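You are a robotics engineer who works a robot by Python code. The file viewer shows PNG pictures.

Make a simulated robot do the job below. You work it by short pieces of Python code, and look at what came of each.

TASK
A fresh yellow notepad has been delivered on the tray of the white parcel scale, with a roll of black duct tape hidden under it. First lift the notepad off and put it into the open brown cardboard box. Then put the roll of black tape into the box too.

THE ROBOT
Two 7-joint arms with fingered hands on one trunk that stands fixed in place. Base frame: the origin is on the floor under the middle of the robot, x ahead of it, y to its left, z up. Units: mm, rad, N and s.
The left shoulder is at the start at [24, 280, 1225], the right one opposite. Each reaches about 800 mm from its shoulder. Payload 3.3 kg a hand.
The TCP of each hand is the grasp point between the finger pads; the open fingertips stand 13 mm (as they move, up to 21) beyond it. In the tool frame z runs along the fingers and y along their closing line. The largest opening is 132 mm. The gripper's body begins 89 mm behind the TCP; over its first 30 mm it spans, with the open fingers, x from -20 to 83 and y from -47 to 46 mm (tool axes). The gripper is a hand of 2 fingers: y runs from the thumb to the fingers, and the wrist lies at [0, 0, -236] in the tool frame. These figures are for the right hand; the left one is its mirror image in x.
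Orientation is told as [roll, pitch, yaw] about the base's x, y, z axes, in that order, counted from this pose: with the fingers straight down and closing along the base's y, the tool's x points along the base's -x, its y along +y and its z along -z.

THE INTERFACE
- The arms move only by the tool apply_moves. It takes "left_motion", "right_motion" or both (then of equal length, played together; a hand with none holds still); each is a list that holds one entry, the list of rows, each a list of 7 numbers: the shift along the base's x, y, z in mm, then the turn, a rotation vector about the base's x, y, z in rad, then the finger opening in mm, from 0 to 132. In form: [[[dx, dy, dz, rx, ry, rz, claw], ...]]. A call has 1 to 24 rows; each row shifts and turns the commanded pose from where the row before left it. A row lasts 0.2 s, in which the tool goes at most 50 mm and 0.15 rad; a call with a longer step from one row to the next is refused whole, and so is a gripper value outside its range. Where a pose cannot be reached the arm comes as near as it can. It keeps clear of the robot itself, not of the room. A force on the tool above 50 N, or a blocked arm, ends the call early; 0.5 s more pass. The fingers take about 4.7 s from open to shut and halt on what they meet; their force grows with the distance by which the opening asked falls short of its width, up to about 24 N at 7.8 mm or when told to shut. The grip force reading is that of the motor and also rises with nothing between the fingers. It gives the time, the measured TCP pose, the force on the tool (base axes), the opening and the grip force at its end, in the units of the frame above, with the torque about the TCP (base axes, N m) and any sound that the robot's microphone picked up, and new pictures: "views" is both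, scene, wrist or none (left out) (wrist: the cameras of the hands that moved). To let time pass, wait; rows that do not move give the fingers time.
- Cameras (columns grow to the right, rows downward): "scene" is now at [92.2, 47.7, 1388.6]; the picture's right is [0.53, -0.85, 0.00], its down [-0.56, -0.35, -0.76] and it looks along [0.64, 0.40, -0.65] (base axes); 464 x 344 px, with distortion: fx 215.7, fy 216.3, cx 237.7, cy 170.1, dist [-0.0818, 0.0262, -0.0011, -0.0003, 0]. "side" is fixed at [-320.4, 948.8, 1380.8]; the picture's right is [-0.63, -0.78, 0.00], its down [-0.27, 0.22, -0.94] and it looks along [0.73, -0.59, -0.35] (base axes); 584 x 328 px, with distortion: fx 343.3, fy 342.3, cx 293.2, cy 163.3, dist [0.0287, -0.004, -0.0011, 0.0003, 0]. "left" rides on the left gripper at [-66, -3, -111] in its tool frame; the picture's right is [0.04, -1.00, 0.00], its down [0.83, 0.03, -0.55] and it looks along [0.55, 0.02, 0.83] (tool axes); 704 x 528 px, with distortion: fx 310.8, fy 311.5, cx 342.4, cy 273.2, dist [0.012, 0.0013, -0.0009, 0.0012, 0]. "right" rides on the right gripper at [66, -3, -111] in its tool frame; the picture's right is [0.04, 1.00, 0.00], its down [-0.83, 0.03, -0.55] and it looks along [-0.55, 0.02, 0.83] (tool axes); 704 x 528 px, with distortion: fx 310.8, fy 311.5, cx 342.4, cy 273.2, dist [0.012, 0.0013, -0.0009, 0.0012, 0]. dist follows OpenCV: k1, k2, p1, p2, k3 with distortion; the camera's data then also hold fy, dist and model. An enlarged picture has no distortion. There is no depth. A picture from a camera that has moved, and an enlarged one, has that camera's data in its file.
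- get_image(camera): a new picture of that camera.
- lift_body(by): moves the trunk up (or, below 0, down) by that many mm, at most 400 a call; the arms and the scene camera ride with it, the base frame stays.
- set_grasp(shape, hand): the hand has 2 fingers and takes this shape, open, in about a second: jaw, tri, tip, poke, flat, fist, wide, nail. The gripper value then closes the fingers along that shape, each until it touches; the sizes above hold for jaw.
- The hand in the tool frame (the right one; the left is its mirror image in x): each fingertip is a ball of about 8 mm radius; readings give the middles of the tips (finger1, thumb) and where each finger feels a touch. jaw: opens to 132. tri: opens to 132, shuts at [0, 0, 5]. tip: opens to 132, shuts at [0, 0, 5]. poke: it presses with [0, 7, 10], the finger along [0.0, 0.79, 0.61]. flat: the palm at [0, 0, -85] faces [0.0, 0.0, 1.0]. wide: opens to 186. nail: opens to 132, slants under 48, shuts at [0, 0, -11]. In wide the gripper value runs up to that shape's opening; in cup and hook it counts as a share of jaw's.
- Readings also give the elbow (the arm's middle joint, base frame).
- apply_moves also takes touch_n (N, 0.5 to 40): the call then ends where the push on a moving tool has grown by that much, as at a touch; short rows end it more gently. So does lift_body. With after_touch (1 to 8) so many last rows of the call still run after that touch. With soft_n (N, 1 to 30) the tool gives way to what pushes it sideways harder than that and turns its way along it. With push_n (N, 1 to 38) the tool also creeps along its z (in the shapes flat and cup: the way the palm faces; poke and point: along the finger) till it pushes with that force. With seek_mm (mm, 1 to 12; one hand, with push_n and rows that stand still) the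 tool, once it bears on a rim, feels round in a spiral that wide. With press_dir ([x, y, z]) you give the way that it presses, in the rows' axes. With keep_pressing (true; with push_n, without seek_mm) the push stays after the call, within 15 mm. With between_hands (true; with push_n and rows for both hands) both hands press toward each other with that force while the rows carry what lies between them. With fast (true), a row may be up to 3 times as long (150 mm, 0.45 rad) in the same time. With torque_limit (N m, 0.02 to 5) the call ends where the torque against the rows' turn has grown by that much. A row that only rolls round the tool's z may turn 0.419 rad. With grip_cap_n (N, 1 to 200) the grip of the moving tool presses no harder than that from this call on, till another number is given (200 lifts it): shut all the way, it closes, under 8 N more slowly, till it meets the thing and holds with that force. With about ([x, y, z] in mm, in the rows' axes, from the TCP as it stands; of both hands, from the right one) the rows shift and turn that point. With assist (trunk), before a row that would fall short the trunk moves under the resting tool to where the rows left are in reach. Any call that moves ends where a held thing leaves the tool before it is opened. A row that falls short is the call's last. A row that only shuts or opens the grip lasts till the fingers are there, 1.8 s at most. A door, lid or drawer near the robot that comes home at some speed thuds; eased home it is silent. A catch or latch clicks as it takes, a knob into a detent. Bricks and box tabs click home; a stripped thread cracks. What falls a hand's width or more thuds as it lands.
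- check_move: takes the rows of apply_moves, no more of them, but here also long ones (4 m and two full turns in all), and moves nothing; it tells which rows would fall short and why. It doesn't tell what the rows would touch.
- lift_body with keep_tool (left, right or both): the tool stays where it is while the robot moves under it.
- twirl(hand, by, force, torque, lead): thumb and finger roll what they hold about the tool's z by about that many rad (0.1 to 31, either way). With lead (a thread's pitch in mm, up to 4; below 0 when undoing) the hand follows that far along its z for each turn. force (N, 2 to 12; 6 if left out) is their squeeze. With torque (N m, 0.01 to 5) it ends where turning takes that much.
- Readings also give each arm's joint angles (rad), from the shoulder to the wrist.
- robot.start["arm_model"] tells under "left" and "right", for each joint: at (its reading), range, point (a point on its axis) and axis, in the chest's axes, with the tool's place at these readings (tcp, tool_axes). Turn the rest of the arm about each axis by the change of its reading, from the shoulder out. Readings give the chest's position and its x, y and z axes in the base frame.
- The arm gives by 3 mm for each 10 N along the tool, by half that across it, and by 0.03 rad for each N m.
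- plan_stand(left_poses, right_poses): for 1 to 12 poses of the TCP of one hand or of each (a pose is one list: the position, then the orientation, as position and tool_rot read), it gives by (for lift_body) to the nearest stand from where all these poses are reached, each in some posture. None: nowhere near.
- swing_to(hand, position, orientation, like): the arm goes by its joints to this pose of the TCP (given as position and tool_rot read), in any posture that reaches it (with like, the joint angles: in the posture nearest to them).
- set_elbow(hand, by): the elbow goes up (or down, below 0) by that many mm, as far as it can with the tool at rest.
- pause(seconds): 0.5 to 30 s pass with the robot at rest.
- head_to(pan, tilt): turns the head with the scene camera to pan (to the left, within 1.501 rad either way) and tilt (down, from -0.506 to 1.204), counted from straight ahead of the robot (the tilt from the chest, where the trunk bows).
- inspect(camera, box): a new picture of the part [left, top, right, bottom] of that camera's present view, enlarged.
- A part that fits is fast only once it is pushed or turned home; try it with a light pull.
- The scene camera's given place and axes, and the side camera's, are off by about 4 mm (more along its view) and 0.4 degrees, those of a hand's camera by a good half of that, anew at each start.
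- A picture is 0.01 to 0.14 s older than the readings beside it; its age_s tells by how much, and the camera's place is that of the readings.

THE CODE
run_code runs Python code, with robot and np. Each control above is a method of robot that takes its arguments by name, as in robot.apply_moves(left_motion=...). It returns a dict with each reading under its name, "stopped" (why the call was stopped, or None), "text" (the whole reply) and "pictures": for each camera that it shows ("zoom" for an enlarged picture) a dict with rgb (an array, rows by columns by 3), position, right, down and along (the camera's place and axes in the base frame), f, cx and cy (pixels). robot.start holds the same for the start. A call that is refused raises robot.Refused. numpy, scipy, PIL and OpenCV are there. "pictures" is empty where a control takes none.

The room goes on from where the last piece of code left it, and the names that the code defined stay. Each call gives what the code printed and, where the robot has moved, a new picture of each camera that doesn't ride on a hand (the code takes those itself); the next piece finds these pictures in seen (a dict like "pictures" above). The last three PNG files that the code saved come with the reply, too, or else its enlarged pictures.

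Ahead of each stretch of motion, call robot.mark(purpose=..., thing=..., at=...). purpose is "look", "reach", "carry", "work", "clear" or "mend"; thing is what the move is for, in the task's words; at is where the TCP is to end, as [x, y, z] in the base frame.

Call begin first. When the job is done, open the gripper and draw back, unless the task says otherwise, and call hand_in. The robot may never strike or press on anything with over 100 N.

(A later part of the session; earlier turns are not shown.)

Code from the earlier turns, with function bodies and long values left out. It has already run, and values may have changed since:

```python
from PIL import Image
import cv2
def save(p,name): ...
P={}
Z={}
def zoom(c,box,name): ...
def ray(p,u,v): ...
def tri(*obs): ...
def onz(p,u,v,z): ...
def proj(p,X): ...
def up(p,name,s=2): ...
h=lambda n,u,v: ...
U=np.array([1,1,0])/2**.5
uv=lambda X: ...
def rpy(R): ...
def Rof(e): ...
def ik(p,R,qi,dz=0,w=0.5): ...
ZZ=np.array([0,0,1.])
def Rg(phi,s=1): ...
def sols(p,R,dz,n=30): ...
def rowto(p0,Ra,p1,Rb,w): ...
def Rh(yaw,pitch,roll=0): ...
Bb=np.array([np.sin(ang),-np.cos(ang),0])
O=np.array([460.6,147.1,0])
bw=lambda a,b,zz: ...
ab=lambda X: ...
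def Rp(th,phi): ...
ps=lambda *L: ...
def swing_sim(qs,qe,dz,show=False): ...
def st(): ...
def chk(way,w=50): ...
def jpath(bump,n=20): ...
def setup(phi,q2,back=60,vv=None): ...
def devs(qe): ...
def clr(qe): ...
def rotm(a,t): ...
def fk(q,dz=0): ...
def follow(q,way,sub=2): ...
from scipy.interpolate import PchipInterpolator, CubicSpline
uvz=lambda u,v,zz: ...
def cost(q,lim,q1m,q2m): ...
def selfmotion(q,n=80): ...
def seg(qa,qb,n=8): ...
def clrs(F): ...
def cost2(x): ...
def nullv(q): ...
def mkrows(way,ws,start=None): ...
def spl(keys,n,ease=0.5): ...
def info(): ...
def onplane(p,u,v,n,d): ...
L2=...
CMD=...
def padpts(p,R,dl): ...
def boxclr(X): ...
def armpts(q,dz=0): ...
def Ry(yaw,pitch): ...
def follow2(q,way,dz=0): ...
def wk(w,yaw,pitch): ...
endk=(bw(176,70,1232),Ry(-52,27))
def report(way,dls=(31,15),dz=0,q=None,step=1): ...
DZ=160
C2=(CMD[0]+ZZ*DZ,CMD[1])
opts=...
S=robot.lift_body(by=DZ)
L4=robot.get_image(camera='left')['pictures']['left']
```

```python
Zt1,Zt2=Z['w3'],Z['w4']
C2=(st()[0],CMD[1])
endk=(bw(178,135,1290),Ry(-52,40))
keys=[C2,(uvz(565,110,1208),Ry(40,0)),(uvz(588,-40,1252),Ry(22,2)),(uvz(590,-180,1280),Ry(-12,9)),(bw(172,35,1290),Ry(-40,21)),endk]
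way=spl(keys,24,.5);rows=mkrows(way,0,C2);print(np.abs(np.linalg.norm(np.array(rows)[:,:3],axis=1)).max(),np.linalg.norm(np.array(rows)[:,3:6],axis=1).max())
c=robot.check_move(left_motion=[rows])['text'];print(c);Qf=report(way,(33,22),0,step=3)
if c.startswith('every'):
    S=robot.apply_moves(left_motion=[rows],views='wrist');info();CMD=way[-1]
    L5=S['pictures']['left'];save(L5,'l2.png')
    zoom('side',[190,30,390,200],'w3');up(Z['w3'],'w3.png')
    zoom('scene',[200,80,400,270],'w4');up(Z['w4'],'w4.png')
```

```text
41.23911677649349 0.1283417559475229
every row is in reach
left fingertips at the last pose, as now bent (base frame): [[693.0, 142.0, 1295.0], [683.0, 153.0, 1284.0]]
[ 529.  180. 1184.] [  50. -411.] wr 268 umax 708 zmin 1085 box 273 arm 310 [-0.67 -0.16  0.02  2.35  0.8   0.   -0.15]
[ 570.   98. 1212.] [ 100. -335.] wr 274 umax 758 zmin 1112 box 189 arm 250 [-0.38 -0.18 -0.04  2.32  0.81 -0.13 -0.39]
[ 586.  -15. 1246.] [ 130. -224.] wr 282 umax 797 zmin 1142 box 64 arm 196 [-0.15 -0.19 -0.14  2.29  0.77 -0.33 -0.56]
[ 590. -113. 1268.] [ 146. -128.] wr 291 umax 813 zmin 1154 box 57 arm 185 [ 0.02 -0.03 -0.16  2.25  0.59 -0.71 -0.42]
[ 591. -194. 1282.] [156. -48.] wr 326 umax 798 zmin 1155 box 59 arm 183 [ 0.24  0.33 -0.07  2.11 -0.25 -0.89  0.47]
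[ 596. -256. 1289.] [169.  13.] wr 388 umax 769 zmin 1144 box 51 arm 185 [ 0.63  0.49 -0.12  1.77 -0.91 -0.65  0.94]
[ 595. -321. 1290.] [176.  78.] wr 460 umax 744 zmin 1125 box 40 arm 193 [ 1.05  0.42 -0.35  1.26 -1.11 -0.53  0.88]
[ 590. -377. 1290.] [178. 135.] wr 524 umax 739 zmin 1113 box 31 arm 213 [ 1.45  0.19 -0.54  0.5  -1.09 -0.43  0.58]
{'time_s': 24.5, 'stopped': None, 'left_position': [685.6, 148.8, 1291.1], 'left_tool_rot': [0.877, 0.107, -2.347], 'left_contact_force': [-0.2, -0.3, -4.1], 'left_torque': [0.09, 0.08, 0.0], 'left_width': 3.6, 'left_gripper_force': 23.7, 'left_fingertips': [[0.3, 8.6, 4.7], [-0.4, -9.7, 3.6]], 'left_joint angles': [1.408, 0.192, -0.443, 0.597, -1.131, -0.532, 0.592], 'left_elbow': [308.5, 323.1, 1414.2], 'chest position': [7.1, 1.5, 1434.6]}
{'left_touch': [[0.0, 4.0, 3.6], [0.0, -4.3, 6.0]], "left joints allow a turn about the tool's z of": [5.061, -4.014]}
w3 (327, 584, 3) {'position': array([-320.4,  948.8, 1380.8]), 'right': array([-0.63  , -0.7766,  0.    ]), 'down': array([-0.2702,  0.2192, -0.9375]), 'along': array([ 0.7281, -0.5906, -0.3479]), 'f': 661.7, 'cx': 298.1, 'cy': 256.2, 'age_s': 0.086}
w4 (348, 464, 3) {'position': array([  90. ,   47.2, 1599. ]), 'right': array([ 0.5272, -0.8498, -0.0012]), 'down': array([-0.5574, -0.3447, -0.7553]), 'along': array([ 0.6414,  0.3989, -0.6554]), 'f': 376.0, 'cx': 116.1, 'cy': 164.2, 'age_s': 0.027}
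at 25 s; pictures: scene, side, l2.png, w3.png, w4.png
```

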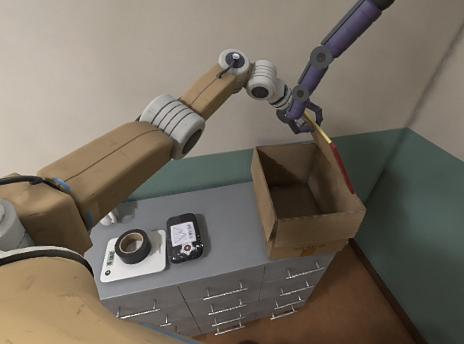

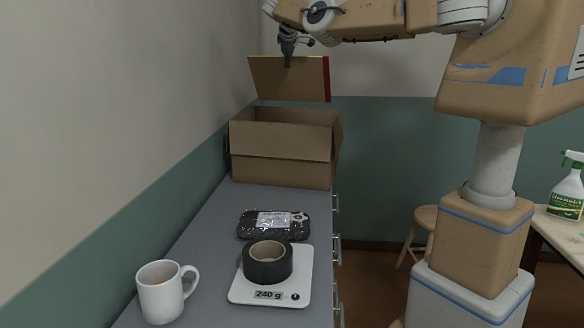

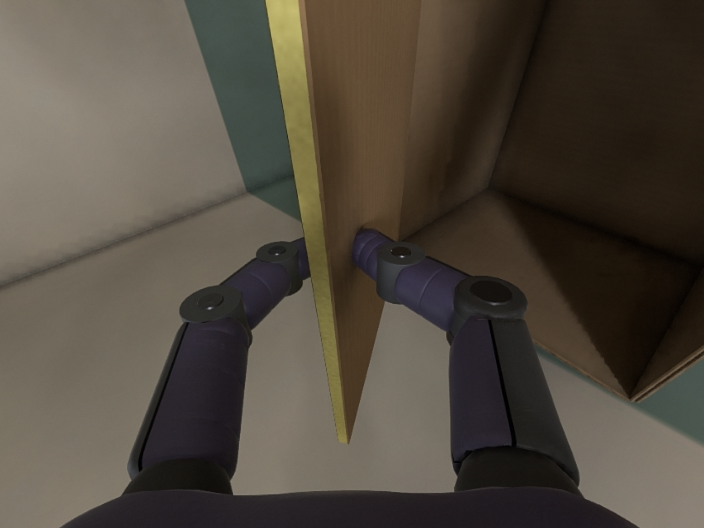

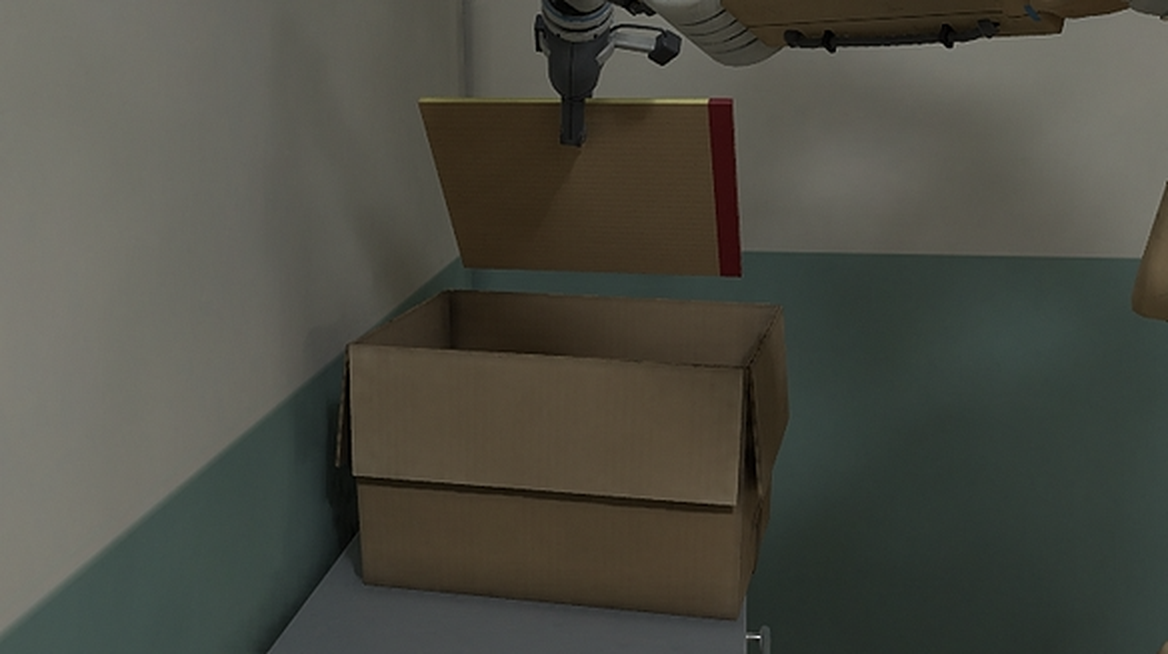

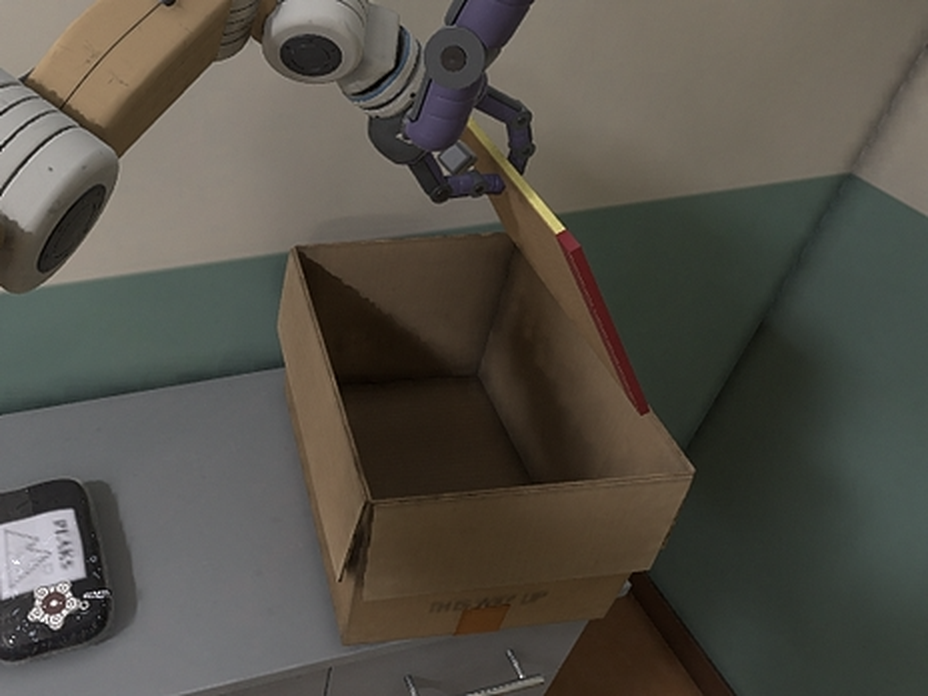

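```python
for n,obs in dict(A=(h('w3',741,277),h('w4',641,415)),B=(h('w3',733,103),h('w4',569,251)),C=(h('w3',419,103),(L5,347,444)),NL=(h('w3',747,366),h('w4',370,502)),NR=(h('w3',780,305),h('w4',694,471)),FL=(h('w3',348,344),h('w4',294,247),(L5,632,402)),FR=(h('w3',447,291),h('w4',518,232)),FRb=(h('w4',478,376),(L5,489,188))).items():
    X,e=tri(*obs);print(n,ab(X),e)
print('D',ab(onplane(Z['w3'],465/2,268/2,Bb,O@Bb+245)))
print('tcp',ab(st()[0]))
# overlay arm model
CH=np.array(S['chest position']);CA=np.array(S['chest axes']).T
q=st()[2];print(fk(q)[0]-st()[0])
p=zoom('scene',[170,30,340,150],'w5');im=cv2.resize(p['rgb'],None,fx=2.5,fy=2.5,interpolation=cv2.INTER_CUBIC)
for u_,v_ in proj(p,armpts(q)):cv2.circle(im,(int(u_*2.5),int(v_*2.5)),2,(255,0,0),-1)
Image.fromarray(im).save('w5.png')
```

```text
A [  35.  234. 1135.] [2.2, 2.2]
B [  34.  118. 1311.] [2.4, 2.4]
C [ 334.  123. 1308.] [1.0, 1.0]
NL [-2.000e+00 -1.000e+00  1.101e+03] [2.9, 2.9]
NR [  -2.  274. 1101.] [1.3, 1.3]
FL [ 3.640e+02 -1.000e+00  1.099e+03] [5.6, 5.2, 0.6]
FR [ 364.  272. 1098.] [3.6, 3.6]
FRb [367. 278. 848.] [0.8, 0.8]
D [ 335.  245. 1132.]
tcp [ 178.  137. 1291.]
[-3.22588538 -2.91034559  2.48330622]
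w5 (348, 464, 3) {'position': array([  90. ,   47.2, 1599. ]), 'right': array([ 0.5272, -0.8498, -0.0012]), 'down': array([-0.5574, -0.3447, -0.7553]), 'along': array([ 0.6414,  0.3989, -0.6554]), 'f': 564.9, 'cx': 183.6, 'cy': 391.1, 'age_s': 0.027}
at 25 s; pictures: w5.png
```

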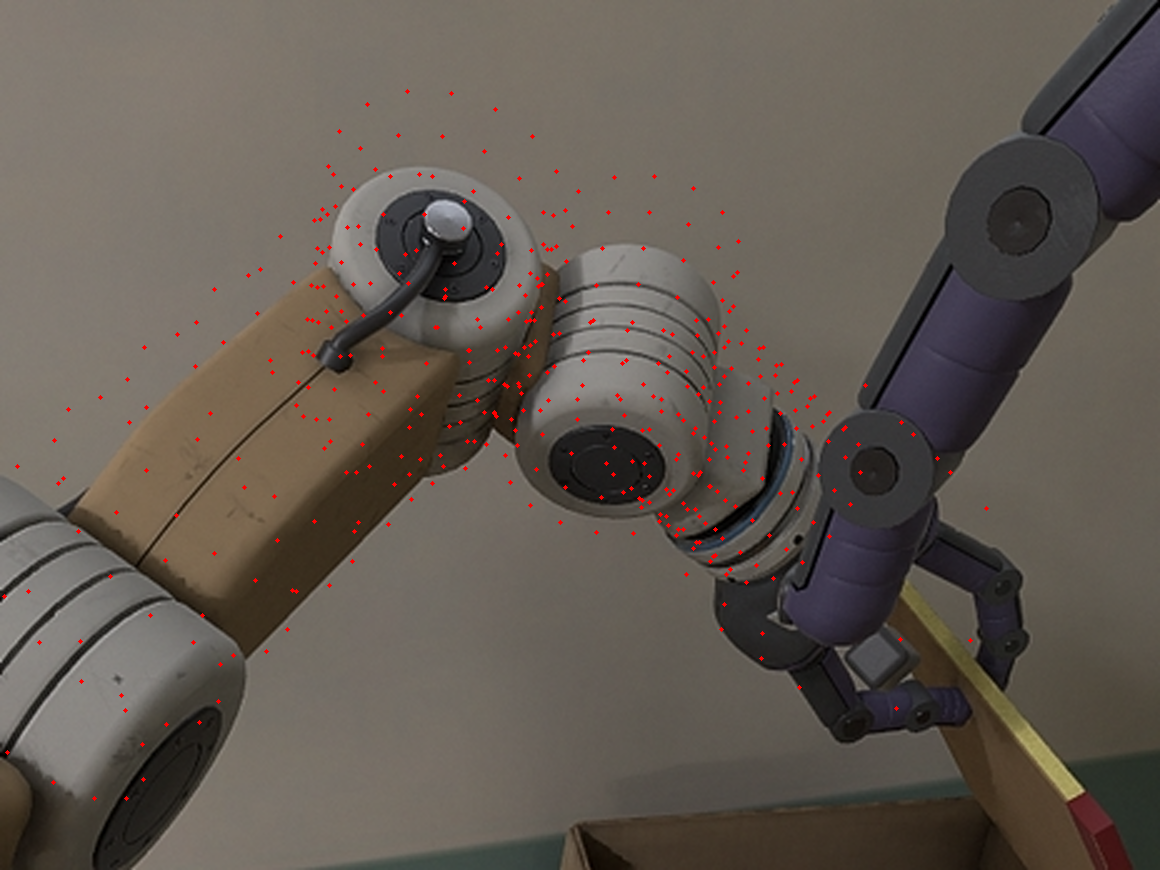

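```python
def fingers(L,p,R,pix,sc):
    return {k:(R.T@(onplane(L,a/sc,b/sc,R[:,0],p@R[:,0]-10.5)-p))[1:].round(1) for k,(a,b) in pix.items()}
print(132,fingers(P['left'],np.array(robot.start['left_position']),Rof(robot.start['left_tool_rot']),dict(udip=(143,265),upip=(125,322),dip=(548,250),pip=(566,306)),1))
print(1,fingers(L2,np.array([171.9,520.4,930.4]),Rof([1.572,-.002,-.611]),dict(udip=(550,502),upip=(418,604),dip=(798,510),pip=(982,583)),2))
def armpts(q,dz=0):
    p,R,pts,axs=fk(q,dz);out=[];T=np.linspace(0,2*np.pi,20,endpoint=False)
    def cyl(c,ax,r,hl):
        e1=np.cross(ax,[.3,.5,.81]);e1/=np.linalg.norm(e1);e2=np.cross(ax,e1);ring=r*(np.outer(np.cos(T),e1)+np.outer(np.sin(T),e2))
        for s in np.linspace(-hl,hl,9):out.append(c+ax*s+ring)
        out.append(c+ax*hl+ring*.5);out.append(c-ax*hl+ring*.5)
    cyl(pts[5],axs[5],32,39);cyl(pts[4],axs[4],33,41);d=pts[4]-pts[3];cyl((pts[3]+pts[4])/2,d/np.linalg.norm(d),38,100);cyl(p-R[:,2]*175,R[:,2],32,30)
    X=[[x,y,zz] for y in (-46,46) for x in (-16,16) for zz in (-89,-110,-130)]+[[-83,13,-111],[-83,-16,-111],[-80,0,-130],[45,0,-110],[45,0,-140]]
    out.append(p+np.array(X)@R.T)
    return np.vstack(out)
qn=st()[2]
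for dz in (-190,-160,-130):
  for zt in (925,940,955):
    best=[]
    for pit in (70,75,80):
      for ph in (20,24,28,32):
        R=Rp(pit,ph);p=bw(160,105,zt);w=p-236*R[:,2];d=np.linalg.norm(w-fk(qn,dz)[2][1])
        if d>558:continue
        q,e=ik(p,R,np.array([1.15,-.15,-.2,.5,-.2,-1.2,-.4]),dz,w=.5)
        if e<2:best.append((round(boxclr(armpts(q,dz)).min()),pit,ph,round(d),q.round(2).tolist()))
    print(dz,zt,sorted(best)[-1:] )
```

```text
132 {'udip': array([ 70.8, -16.1]), 'upip': array([ 59.4, -46.5]), 'dip': array([-73. , -15.2]), 'pip': array([-61.6, -45.2])}
1 {'udip': array([ 25.9, -10.2]), 'upip': array([ 40.3, -39.7]), 'dip': array([-19.5, -16.6]), 'pip': array([-42.7, -39.3])}
-190 925 [(0, 80, 32, 548, [1.06, -0.13, -0.6, 0.66, -0.04, -1.28, -0.3])]
-190 940 [(3, 80, 24, 557, [1.18, -0.16, -0.4, 0.49, -0.14, -1.29, -0.37])]
-190 955 [(14, 80, 24, 554, [1.19, -0.16, -0.39, 0.54, -0.16, -1.34, -0.36])]
-160 925 [(2, 70, 20, 547, [1.0, -0.1, -0.25, 0.67, -0.2, -1.16, -0.38])]
-160 940 [(9, 75, 20, 556, [1.12, -0.13, -0.29, 0.51, -0.17, -1.2, -0.4])]
-160 955 [(21, 75, 20, 553, [1.11, -0.13, -0.28, 0.57, -0.19, -1.25, -0.39])]
-130 925 [(5, 70, 20, 555, [1.02, -0.11, -0.27, 0.52, -0.16, -1.03, -0.41])]
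-130 940 [(8, 70, 20, 551, [1.0, -0.1, -0.26, 0.6, -0.18, -1.1, -0.39])]
-130 955 [(17, 75, 24, 553, [1.05, -0.13, -0.39, 0.58, -0.11, -1.17, -0.37])]
at 25 s; pictures: none, as the robot has not moved
```

```python
Wd=[1,43,132]
TH=np.array([[[-9,4.5],[-19.5,-16.6],[-42.7,-39.3],[-30,-85]],[[-31,5.5],[-37,-15],[-52.5,-44],[-30,-85]],[[-75.5,5],[-73,-15.5],[-61.6,-45],[-30,-85]]])
UP=np.array([[[8.2,5],[26,-10],[40.3,-39.7],[30,-85]],[[29.7,5],[44.5,-11],[52.5,-44],[30,-85]],[[73.8,5.5],[71,-16],[59.4,-46.5],[30,-85]]])
def fing(T,w,p,R):
    J=PchipInterpolator(Wd,T)(np.clip(w,1,132));pts=np.vstack([np.linspace(J[i],J[i+1],12) for i in range(3)])
    X=p+np.outer(pts[:,0],R[:,1])+np.outer(pts[:,1],R[:,2]);return np.c_[(X-O)@Bb,X[:,2]]
def paddist(F,th,E):
    t=np.radians(th);e=np.array([-np.cos(t),np.sin(t)]);n=np.array([np.sin(t),np.cos(t)]);s=(F-E)@e;m=(F-E)@n
    return np.hypot(np.maximum(s-210,0),np.maximum(np.maximum(-m,m-7.5),0)).min()-8
def laysim(way,ws,E,th=62):
    out=[]
    for (p,R),w in zip(way,ws):
        F=fing(TH,w,p,R);G=fing(UP,w,p,R);th+=3
        while th>0 and paddist(F,th-.25,E)>0:th-=.25
        out.append((th,round(210-np.linalg.norm(F[0]-E)),round(paddist(G,th,E)),round(F[:,0].min()-11-3)))
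    return out
kt=(bw(167,165,1026),Rp(46,10))
keysL=[kt,(bw(166,146,1004),Rp(57,16)),(bw(163,126,975),Rp(68,19)),(bw(160,112,954),Rp(74,20))]
wayL=spl(keysL,14,.3);wsL=np.linspace(4,56,14)
wayL+= [(bw(160,112-2.*i,954-.5*i),Rp(74,20)) for i in range(1,7)];wsL=np.r_[wsL,np.linspace(61,86,6)]
Qf=follow2(np.array([1.05,0,-.3,.7,-.8,-.8,.3]),wayL,-160)
sims=[laysim(wayL,wsL,np.array([eb,861.])) for eb in (250,258,268)]
for i,((p,R),w) in enumerate(zip(wayL,wsL)):print(ab(p),round(w),[s[i] for s in sims],'reach',round(np.linalg.norm(p-236*R[:,2]-fk(qn,-160)[2][1])),'arm',round(boxclr(armpts(Qf[i],-160)).min()))
```

```text
[ 167.  163. 1024.] 4 [(61.5, 32, -4, 70), (59.25, 28, -4, 70), (56.75, 22, -4, 70)] reach 547 arm 35
[ 167.  160. 1021.] 8 [(59.5, 33, 1, 69), (57.5, 29, 0, 69), (54.75, 23, 1, 69)] reach 546 arm 36
[ 167.  157. 1017.] 12 [(57.5, 34, 4, 67), (55.25, 30, 5, 67), (52.75, 23, 5, 67)] reach 545 arm 35
[ 167.  154. 1013.] 16 [(55.0, 35, 9, 66), (53.0, 30, 9, 66), (50.5, 24, 9, 66)] reach 544 arm 34
[ 166.  150. 1009.] 20 [(52.5, 36, 13, 64), (50.5, 30, 13, 64), (48.0, 23, 13, 64)] reach 544 arm 34
[ 166.  146. 1004.] 24 [(49.75, 36, 17, 62), (47.75, 30, 17, 62), (45.5, 23, 16, 62)] reach 544 arm 33
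[166. 142. 999.] 28 [(46.75, 35, 21, 61), (45.0, 30, 20, 61), (42.75, 22, 20, 61)] reach 545 arm 33
[165. 138. 993.] 32 [(43.75, 35, 24, 59), (42.0, 29, 23, 59), (40.25, 21, 22, 59)] reach 546 arm 32
[164. 134. 986.] 36 [(41.25, 34, 24, 55), (39.75, 27, 23, 55), (38.0, 19, 22, 55)] reach 548 arm 32
[164. 129. 980.] 40 [(39.0, 32, 24, 51), (37.5, 25, 23, 51), (35.75, 17, 22, 51)] reach 550 arm 32
[163. 125. 973.] 44 [(36.75, 30, 23, 47), (35.25, 23, 22, 47), (33.5, 14, 21, 47)] reach 551 arm 31
[162. 120. 967.] 48 [(34.5, 27, 21, 42), (33.0, 20, 21, 42), (31.0, 11, 21, 42)] reach 553 arm 30
[161. 116. 960.] 52 [(32.5, 24, 19, 38), (30.75, 17, 19, 38), (28.25, 8, 21, 38)] reach 554 arm 30
[160. 112. 954.] 56 [(30.5, 21, 18, 34), (28.5, 13, 19, 34), (25.75, 4, 21, 34)] reach 555 arm 27
[160. 110. 954.] 61 [(29.5, 17, 20, 32), (27.25, 10, 22, 32), (24.5, 0, 25, 32)] reach 554 arm 26
[160. 108. 953.] 66 [(28.25, 13, 24, 29), (26.0, 6, 26, 29), (22.75, -3, 30, 29)] reach 553 arm 24
[160. 106. 952.] 71 [(27.0, 10, 27, 26), (24.5, 2, 30, 26), (21.0, -7, 34, 26)] reach 551 arm 23
[160. 104. 952.] 76 [(25.5, 6, 31, 23), (23.0, -1, 33, 23), (0.0, -11, 84, 23)] reach 550 arm 21
[160. 102. 952.] 81 [(24.0, 2, 35, 21), (21.25, -5, 38, 21), (0.0, -15, 84, 21)] reach 548 arm 19
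[160. 100. 951.] 86 [(22.5, -1, 38, 18), (0.0, -9, 84, 18), (0.0, -19, 84, 18)] reach 547 arm 17
at 25 s; pictures: none, as the robot has not moved
```

```python
robot.mark(purpose='carry',thing='yellow notepad',at=kt[0].tolist())
S=robot.lift_body(by=-160);info()
CH=np.array(S['chest position']);CA=np.array(S['chest axes']).T
if S['stopped'] is None:
    C2=(st()[0],CMD[1]);way=spl([C2,(bw(167,162,1037),Rp(46,10))],7);rows=mkrows(way,0,C2)
    c=robot.check_move(left_motion=[rows])['text'];print(c)
    if c.startswith('every'):
        S=robot.apply_moves(left_motion=[rows],views='wrist');info();CMD=way[-1]
        L6=S['pictures']['left'];save(L6,'l2.png')
        zoom('side',[190,30,390,200],'w3');up(Z['w3'],'w3.png')
        zoom('scene',[220,70,410,240],'w4');up(Z['w4'],'w4.png')
```

```text
{'time_s': 27.1, 'stopped': None, 'left_position': [683.3, 148.6, 1132.2], 'left_tool_rot': [0.877, 0.106, -2.346], 'left_contact_force': [-0.8, 0.4, -4.1], 'left_torque': [0.11, 0.11, 0.02], 'left_width': 3.6, 'left_gripper_force': 23.7, 'left_fingertips': [[0.3, 8.6, 4.7], [-0.4, -9.7, 3.6]], 'left_joint angles': [1.408, 0.199, -0.433, 0.623, -1.143, -0.543, 0.606], 'left_elbow': [311.1, 324.4, 1252.0], 'chest position': [7.9, 0.4, 1274.8]}
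{'left_touch': [[0.7, 4.5, 4.2], [-0.3, -5.2, 5.9]]}
every row is in reach
left fingertips at the last pose, as now bent (base frame): [[700.0, 117.0, 1037.0], [691.0, 128.0, 1026.0]]
{'time_s': 29.0, 'stopped': None, 'left_position': [693.1, 122.2, 1034.0], 'left_tool_rot': [0.778, 0.125, -2.356], 'left_contact_force': [0.3, 0.3, -3.7], 'left_torque': [0.14, 0.13, -0.04], 'left_width': 3.4, 'left_gripper_force': 24.0, 'left_fingertips': [[0.3, 8.6, 4.7], [-0.4, -9.7, 3.6]], 'left_joint angles': [1.421, 0.016, -0.415, 0.164, -0.834, -0.497, 0.195], 'left_elbow': [314.8, 272.6, 1254.3], 'chest position': [8.2, 0.3, 1274.6]}
{'left_touch': [[0.0, 3.0, 3.8], [0.3, -4.8, 6.1]], "left joints allow a turn about the tool's z of": [3.142, -2.967]}
w3 (327, 584, 3) {'position': array([-320.4,  948.8, 1380.8]), 'right': array([-0.63  , -0.7766,  0.    ]), 'down': array([-0.2702,  0.2192, -0.9375]), 'along': array([ 0.7281, -0.5906, -0.3479]), 'f': 661.7, 'cx': 298.1, 'cy': 256.2, 'age_s': 0.11}
w4 (348, 464, 3) {'position': array([  92.4,   46.6, 1438.5]), 'right': array([ 0.5272, -0.8497, -0.0015]), 'down': array([-0.5575, -0.3445, -0.7553]), 'along': array([ 0.6413,  0.3991, -0.6553]), 'f': 419.5, 'cx': 72.3, 'cy': 204.6, 'age_s': 0.051}
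at 29 s; pictures: scene, side, l2.png, w3.png, w4.png
```

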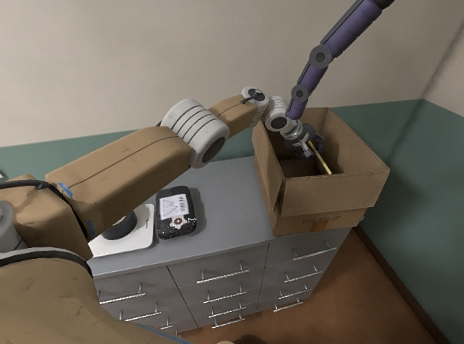

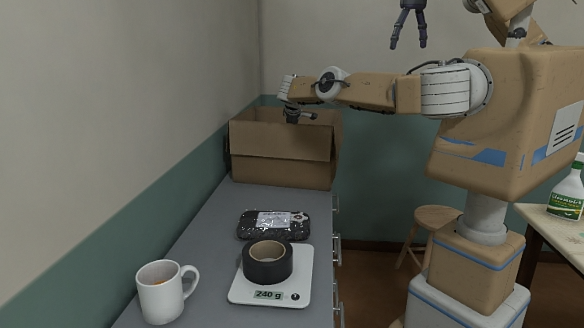

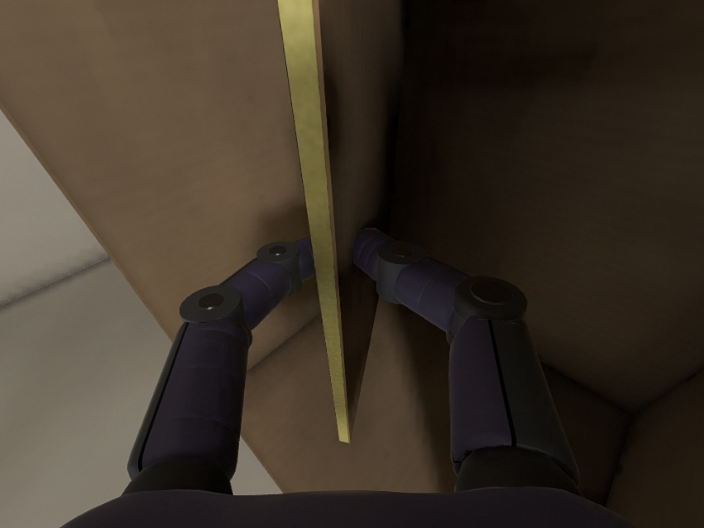

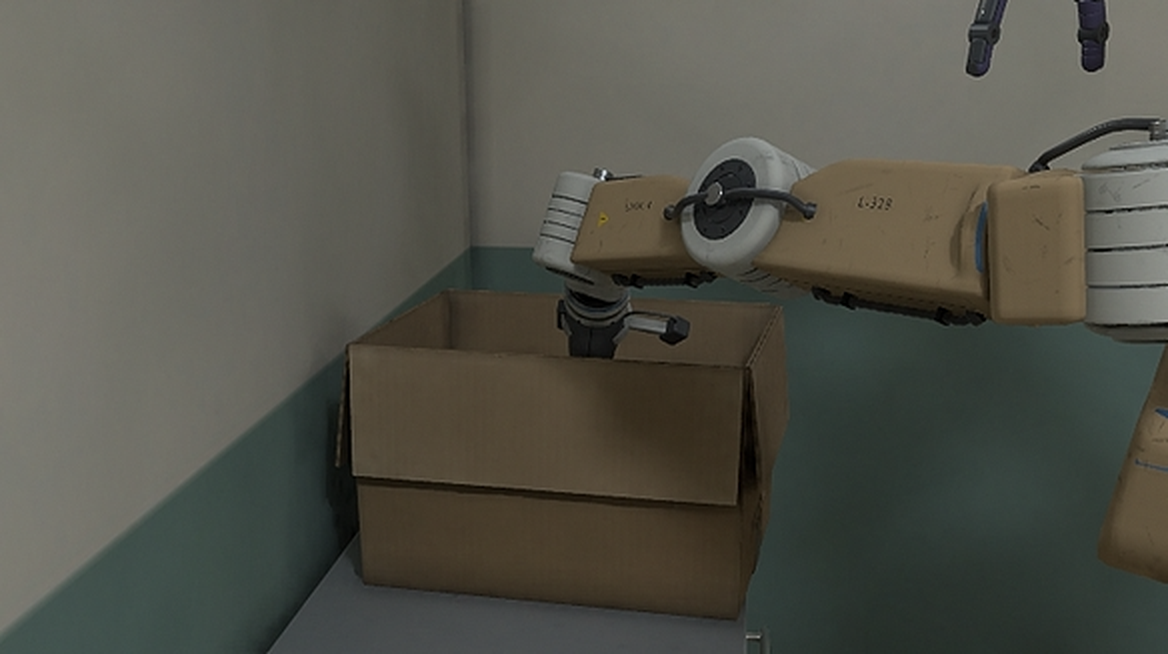

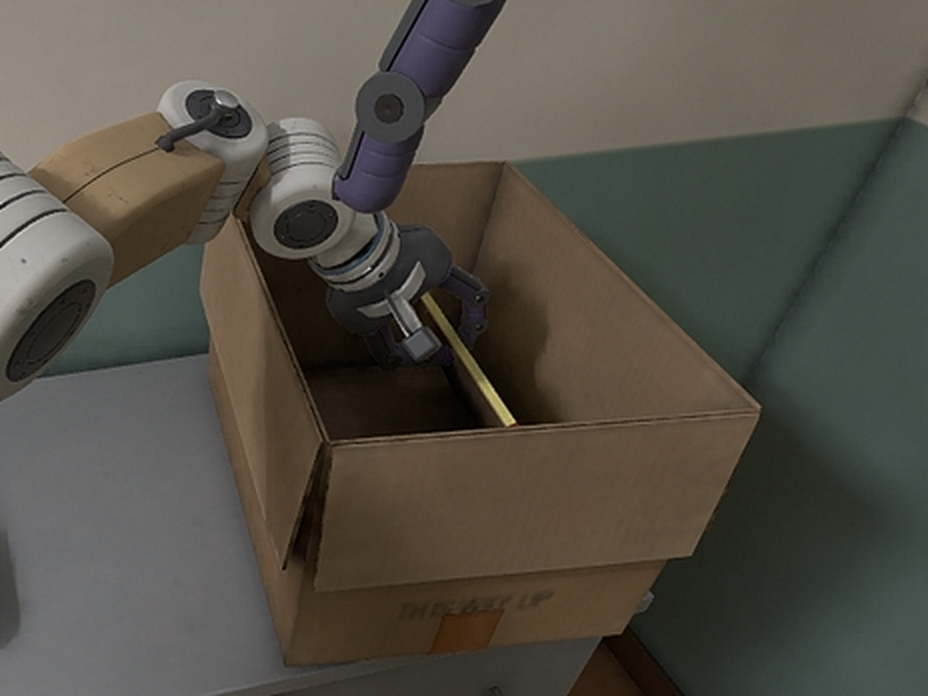

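```python
def bright(p,name,s=2,g=.45,pts=None):
    im=((p['rgb']/255.)**g*255).astype(np.uint8);im=cv2.resize(im,None,fx=s,fy=s,interpolation=cv2.INTER_CUBIC)
    if pts is not None:
        for u_,v_ in proj(p,pts):cv2.circle(im,(int(u_*s),int(v_*s)),2,(255,0,0),-1)
    Image.fromarray(im).save(name)
bp=[bw(a_,270,861) for a_ in np.linspace(2,360,12)]+[bw(360,b_,861) for b_ in np.linspace(3,270,10)]
bright(L6,'l2.png',pts=bp)
rows=mkrows([kt]+wayL,np.r_[0,wsL],CMD);print(robot.check_move(left_motion=[rows])['text'])
```

```text
every row is in reach
left fingertips at the last pose, as now bent (base frame): [[657.0, 162.0, 947.0], [646.0, 176.0, 943.0]]
at 29 s; pictures: scene, side, l2.png
```

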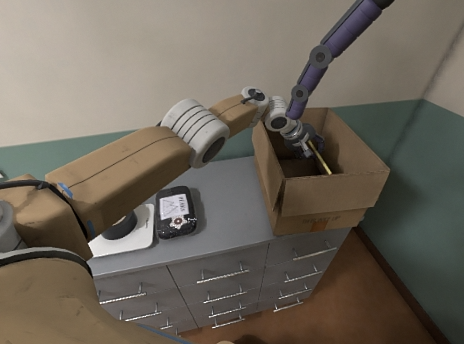

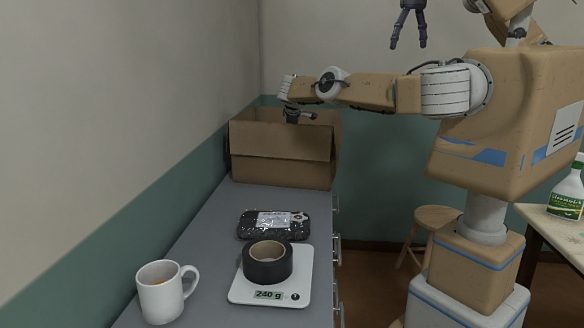

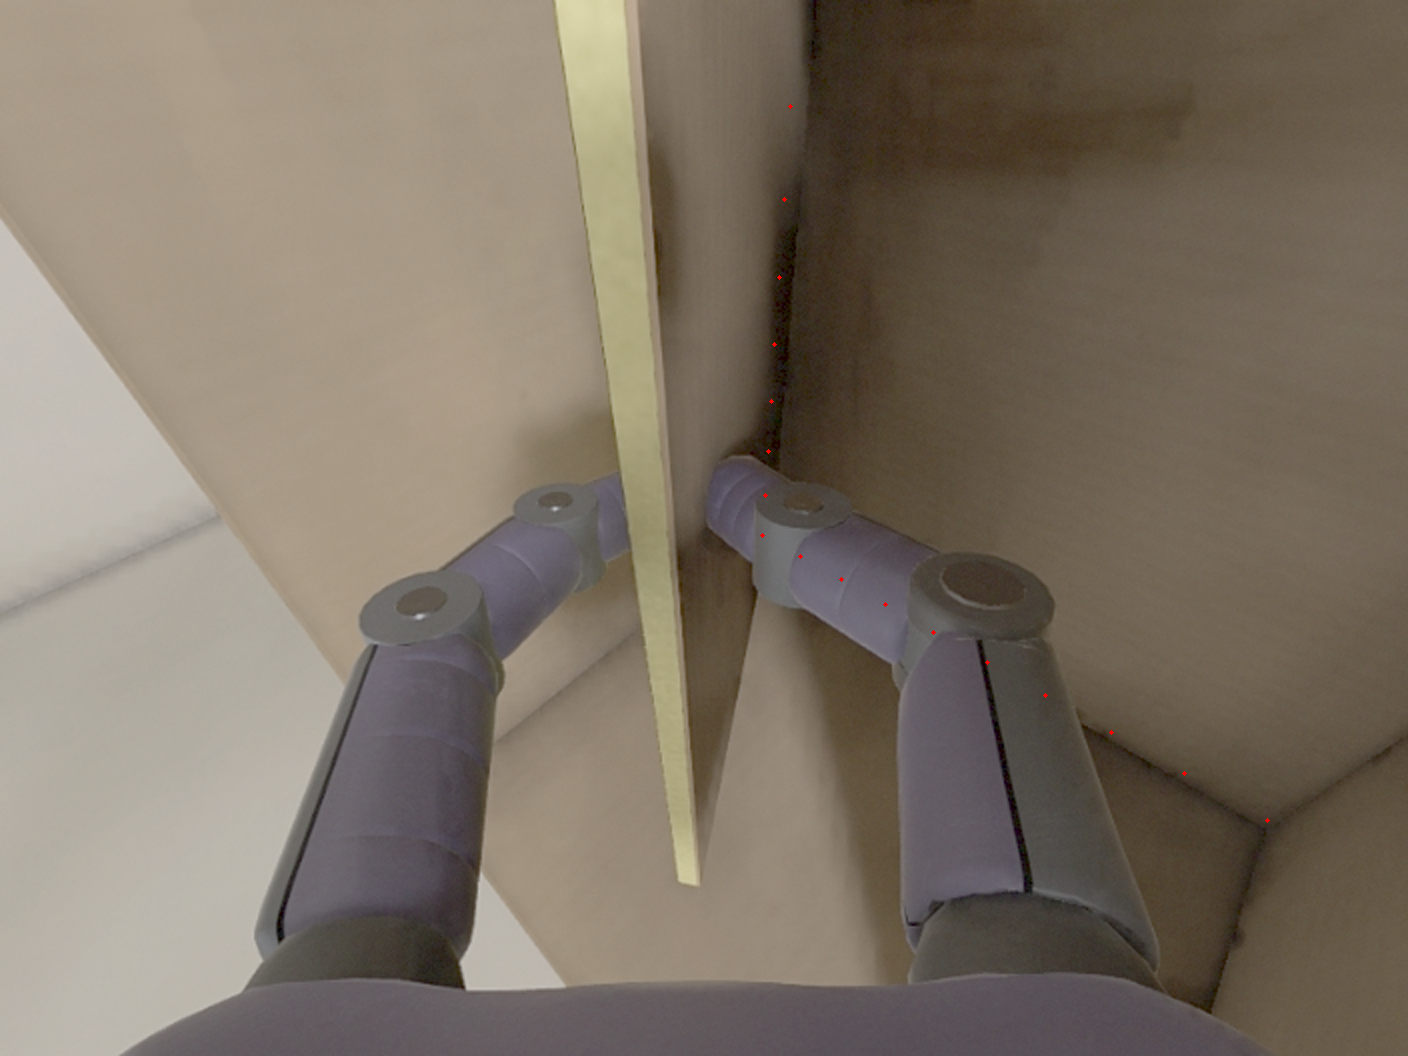

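```python
rows=[[0,0,-3,0,0,0,0]]*7
S=robot.apply_moves(left_motion=[rows],touch_n=2.0,views='wrist');info();print(ab(st()[0]))
L7=S['pictures']['left'];bright(L7,'l2.png',pts=bp)
```

```text
{'time_s': 31.0, 'stopped': "stopped in row 7 (left hand): the force on the tool changed by as much as was asked; the commanded pose now lies on the row's line, as far along as the tool got", 'left_position': [695.1, 122.1, 1020.3], 'left_tool_rot': [0.773, 0.125, -2.359], 'left_contact_force': [-0.2, 0.3, -3.0], 'left_torque': [0.11, 0.07, 0.0], 'left_width': 3.5, 'left_gripper_force': 24.1, 'left_fingertips': [[0.2, 6.3, 3.9], [0.2, -10.9, 4.9]], 'left_joint angles': [1.321, 0.009, -0.204, 0.271, -0.754, -0.665, 0.03], 'left_elbow': [309.5, 281.0, 1227.2], 'chest position': [8.1, 0.1, 1274.6]}
{'left_touch': [[-0.1, 3.3, 3.8], [0.0, -6.0, 6.2]], "left joints allow a turn about the tool's z of": [2.967, -3.84], 'stopped in row 7 (left hand)': "the force on the tool changed by as much as was asked; the commanded pose now lies on the row's line, as far along as the tool got"}
[ 169.  164. 1020.]
at 31 s; pictures: scene, side, l2.png
```

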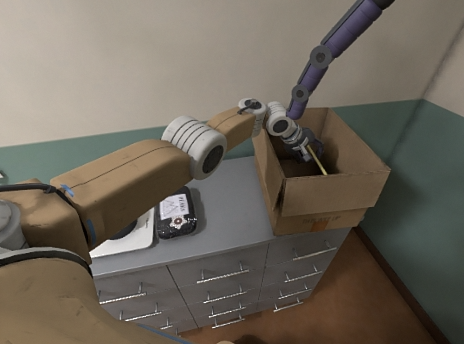

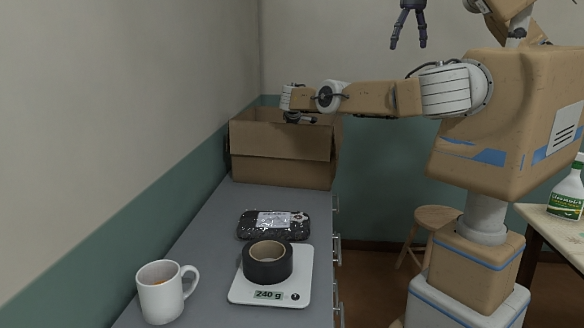

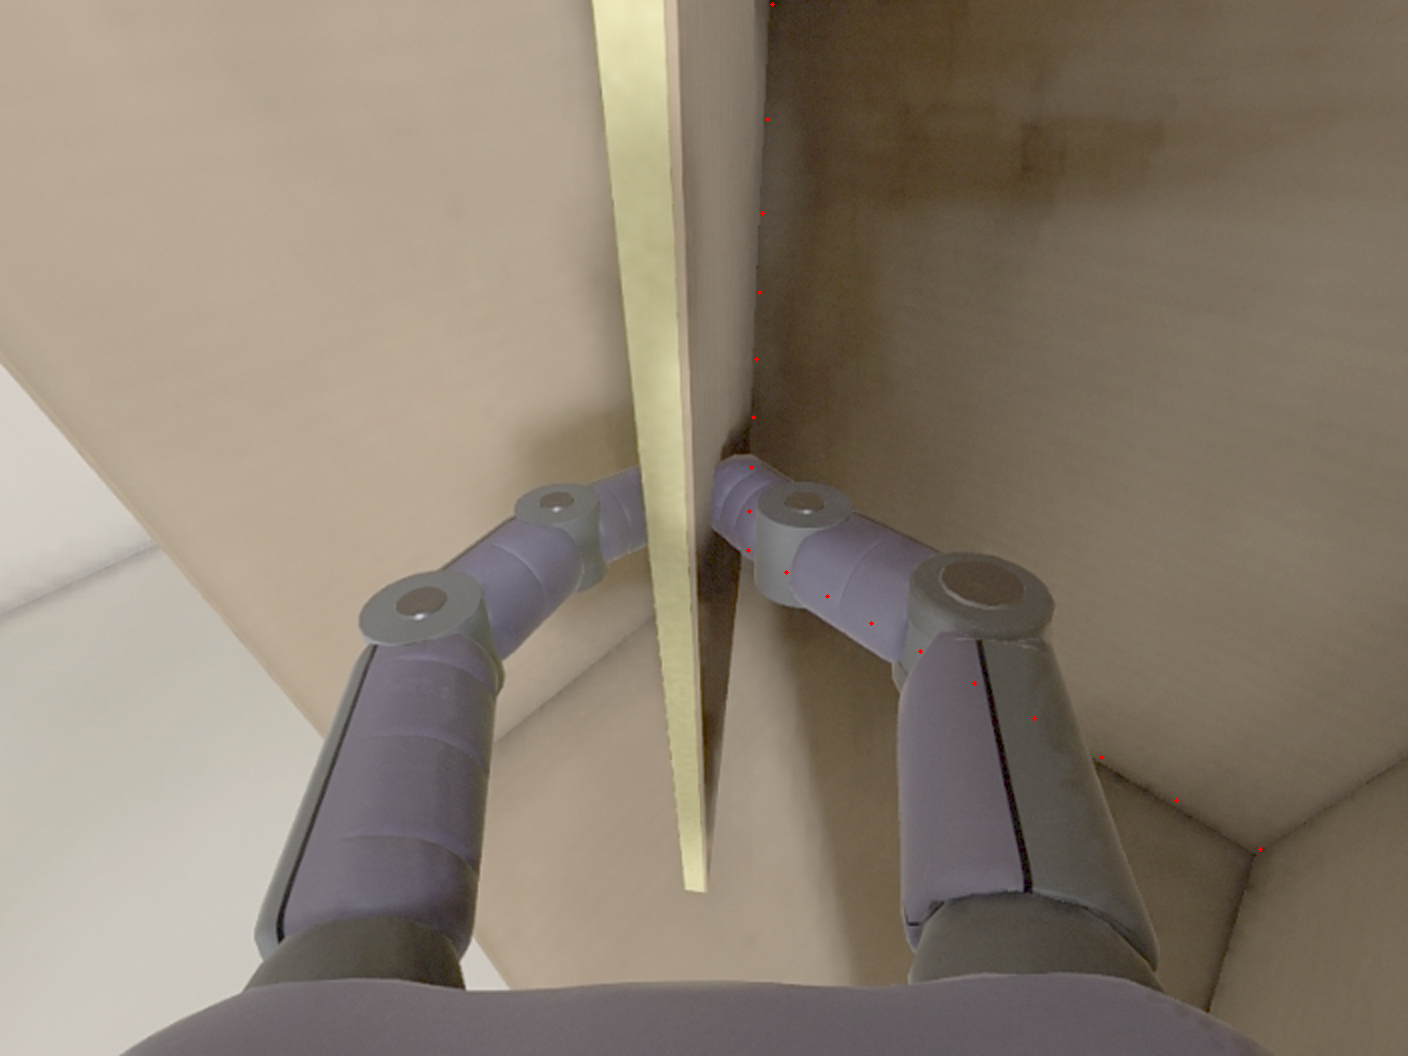

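```python
C2=(st()[0],CMD[1]);qn=st()[2]
keysL=[C2,(bw(167,148,1000),Rp(56,16)),(bw(164,130,973),Rp(67,20)),(bw(160,117,951),Rp(73,21.5))]
wayL=spl(keysL,14,.5);wsL=np.linspace(8,56,14)
wayL+= [(bw(160,117-2.2*i,951-.3*i),Rp(73,21.5)) for i in range(1,8)];wsL=np.r_[wsL,np.linspace(61,91,7)]
Qf=follow2(qn,wayL,0)
sims=[laysim(wayL,wsL,np.array([eb,861.])) for eb in (262,270)]
for i,((p,R),w) in enumerate(zip(wayL,wsL)):print(ab(p),round(w),[s[i] for s in sims],'reach',round(np.linalg.norm(p-236*R[:,2]-fk(qn)[2][1])),'arm',round(boxclr(armpts(Qf[i])).min()),Qf[i].round(2))
rows=mkrows(wayL,wsL,C2);print(robot.check_move(left_motion=[rows])['text'])
```

```text
[ 169.  162. 1018.] 8 [(56.75, 30, 0, 70), (54.5, 25, 1, 70)] reach 548 arm 30 [ 1.32 -0.   -0.18  0.26 -0.71 -0.69 -0.02]
[ 169.  160. 1016.] 12 [(55.0, 31, 4, 69), (53.0, 26, 4, 69)] reach 547 arm 31 [ 1.29  0.   -0.2   0.33 -0.72 -0.74  0.02]
[ 168.  158. 1013.] 15 [(53.0, 32, 8, 67), (51.0, 26, 8, 67)] reach 546 arm 32 [ 1.27 -0.   -0.22  0.39 -0.72 -0.78  0.05]
[ 168.  154. 1009.] 19 [(50.75, 32, 12, 66), (48.75, 27, 12, 66)] reach 545 arm 32 [ 1.25 -0.   -0.24  0.44 -0.71 -0.83  0.07]
[ 167.  151. 1004.] 23 [(48.25, 32, 16, 65), (46.25, 26, 16, 65)] reach 544 arm 32 [ 1.23 -0.01 -0.26  0.48 -0.7  -0.87  0.08]
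[167. 147. 999.] 26 [(45.5, 32, 19, 63), (43.75, 26, 19, 63)] reach 543 arm 33 [ 1.22 -0.02 -0.29  0.51 -0.68 -0.91  0.09]
[166. 144. 994.] 30 [(43.0, 31, 22, 62), (41.25, 25, 22, 62)] reach 544 arm 34 [ 1.22 -0.03 -0.31  0.5  -0.65 -0.95  0.07]
[166. 140. 988.] 34 [(40.5, 30, 23, 61), (39.0, 23, 23, 61)] reach 546 arm 34 [ 1.22 -0.04 -0.33  0.5  -0.62 -0.98  0.06]
[165. 136. 982.] 38 [(38.25, 28, 24, 57), (37.0, 21, 22, 57)] reach 547 arm 34 [ 1.22 -0.05 -0.35  0.49 -0.59 -1.01  0.04]
[164. 132. 976.] 41 [(36.0, 26, 23, 53), (34.75, 19, 22, 53)] reach 549 arm 34 [ 1.21 -0.06 -0.37  0.48 -0.55 -1.04  0.02]
[163. 128. 969.] 45 [(34.0, 24, 22, 49), (32.75, 17, 21, 49)] reach 550 arm 34 [ 1.21 -0.07 -0.39  0.47 -0.52 -1.06 -0.01]
[162. 124. 962.] 49 [(32.0, 21, 20, 45), (30.25, 14, 20, 45)] reach 552 arm 31 [ 1.21 -0.09 -0.4   0.45 -0.48 -1.08 -0.04]
[161. 120. 956.] 52 [(29.75, 18, 19, 42), (28.0, 11, 20, 42)] reach 553 arm 26 [ 1.2  -0.09 -0.41  0.45 -0.45 -1.09 -0.06]
[160. 117. 951.] 56 [(28.0, 16, 18, 39), (26.0, 8, 20, 39)] reach 554 arm 22 [ 1.19 -0.1  -0.42  0.44 -0.43 -1.1  -0.08]
[160. 115. 951.] 61 [(27.0, 12, 21, 36), (24.75, 4, 23, 36)] reach 552 arm 21 [ 1.17 -0.09 -0.41  0.48 -0.43 -1.12 -0.08]
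[160. 113. 950.] 66 [(25.75, 8, 25, 33), (23.25, 0, 28, 33)] reach 550 arm 20 [ 1.16 -0.08 -0.4   0.52 -0.43 -1.14 -0.08]
[160. 110. 950.] 71 [(24.25, 4, 29, 30), (21.5, -4, 32, 30)] reach 549 arm 19 [ 1.14 -0.08 -0.4   0.55 -0.44 -1.16 -0.09]
[160. 108. 950.] 76 [(22.5, 0, 33, 27), (19.5, -8, 38, 27)] reach 547 arm 18 [ 1.12 -0.07 -0.39  0.59 -0.44 -1.18 -0.09]
[160. 106. 950.] 81 [(21.0, -4, 37, 25), (0.0, -12, 83, 25)] reach 546 arm 17 [ 1.11 -0.06 -0.38  0.61 -0.44 -1.19 -0.09]
[160. 104. 949.] 86 [(16.75, -8, 48, 22), (0.0, -16, 83, 22)] reach 544 arm 17 [ 1.1  -0.06 -0.37  0.64 -0.44 -1.2  -0.1 ]
[160. 102. 949.] 91 [(0.0, -12, 84, 19), (0.0, -20, 84, 19)] reach 542 arm 17 [ 1.08 -0.05 -0.37  0.67 -0.45 -1.22 -0.1 ]
every row is in reach
left fingertips at the last pose, as now bent (base frame): [[653.0, 162.0, 946.0], [643.0, 175.0, 940.0]]
at 31 s; pictures: scene, side
```

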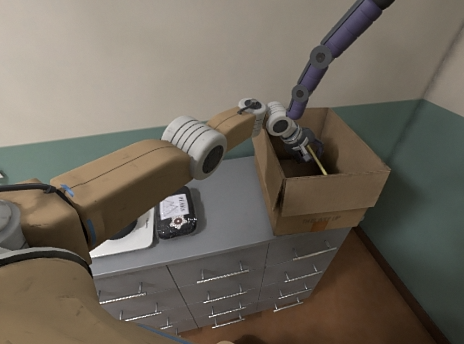

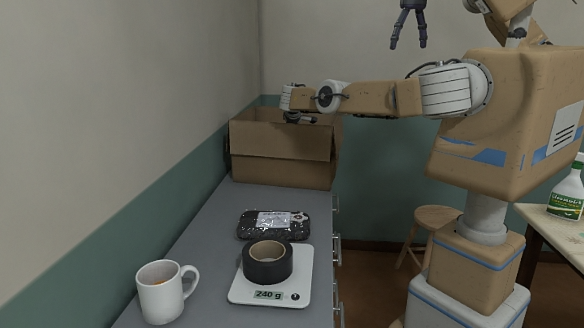

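```python
robot.mark(purpose='carry',thing='yellow notepad',at=wayL[13][0].tolist())
S=robot.apply_moves(left_motion=[rows[:14]],views='wrist');info();print(ab(st()[0]));CMD=wayL[13]
CH=np.array(S['chest position']);CA=np.array(S['chest axes']).T
print('arm clr',boxclr(armpts(st()[2])+st()[0]-fk(st()[2])[0]).min())
L8=S['pictures']['left'];bright(L8,'l2.png',pts=bp)
zoom('side',[210,70,370,170],'w3');up(Z['w3'],'w3.png')
zoom('scene',[220,70,410,240],'w4');up(Z['w4'],'w4.png')
```

```text
{'time_s': 34.2, 'stopped': None, 'left_position': [657.4, 151.9, 949.6], 'left_tool_rot': [0.319, 0.354, -2.363], 'left_contact_force': [-0.2, 2.8, -1.3], 'left_torque': [-0.04, -0.03, -0.07], 'left_width': 59.0, 'left_gripper_force': 0.0, 'left_fingertips': [[0.5, 36.3, 5.1], [0.0, -39.6, 4.6]], 'left_joint angles': [1.267, -0.094, -0.546, 0.351, -0.597, -1.005, 0.131], 'left_elbow': [306.0, 238.0, 1207.7], 'chest position': [6.6, 2.7, 1274.7]}
{'left_touch': [None, [1.7, -36.7, -13.4]], "left joints allow a turn about the tool's z of": [3.142, -2.967]}
[158. 117. 950.]
arm clr 29.792619769322965
w3 (327, 584, 3) {'position': array([-320.4,  948.8, 1380.8]), 'right': array([-0.63  , -0.7766,  0.    ]), 'down': array([-0.2702,  0.2192, -0.9375]), 'along': array([ 0.7281, -0.5906, -0.3479]), 'f': 1123.1, 'cx': 302.4, 'cy': 305.1, 'age_s': 0.103}
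w4 (348, 464, 3) {'position': array([  91.8,   46.4, 1437.7]), 'right': array([ 0.5272, -0.8497, -0.0014]), 'down': array([-0.5571, -0.3444, -0.7556]), 'along': array([ 0.6416,  0.3992, -0.655 ]), 'f': 419.5, 'cx': 72.3, 'cy': 204.6, 'age_s': 0.044}
at 34 s; pictures: scene, side, l2.png, w3.png, w4.png
```

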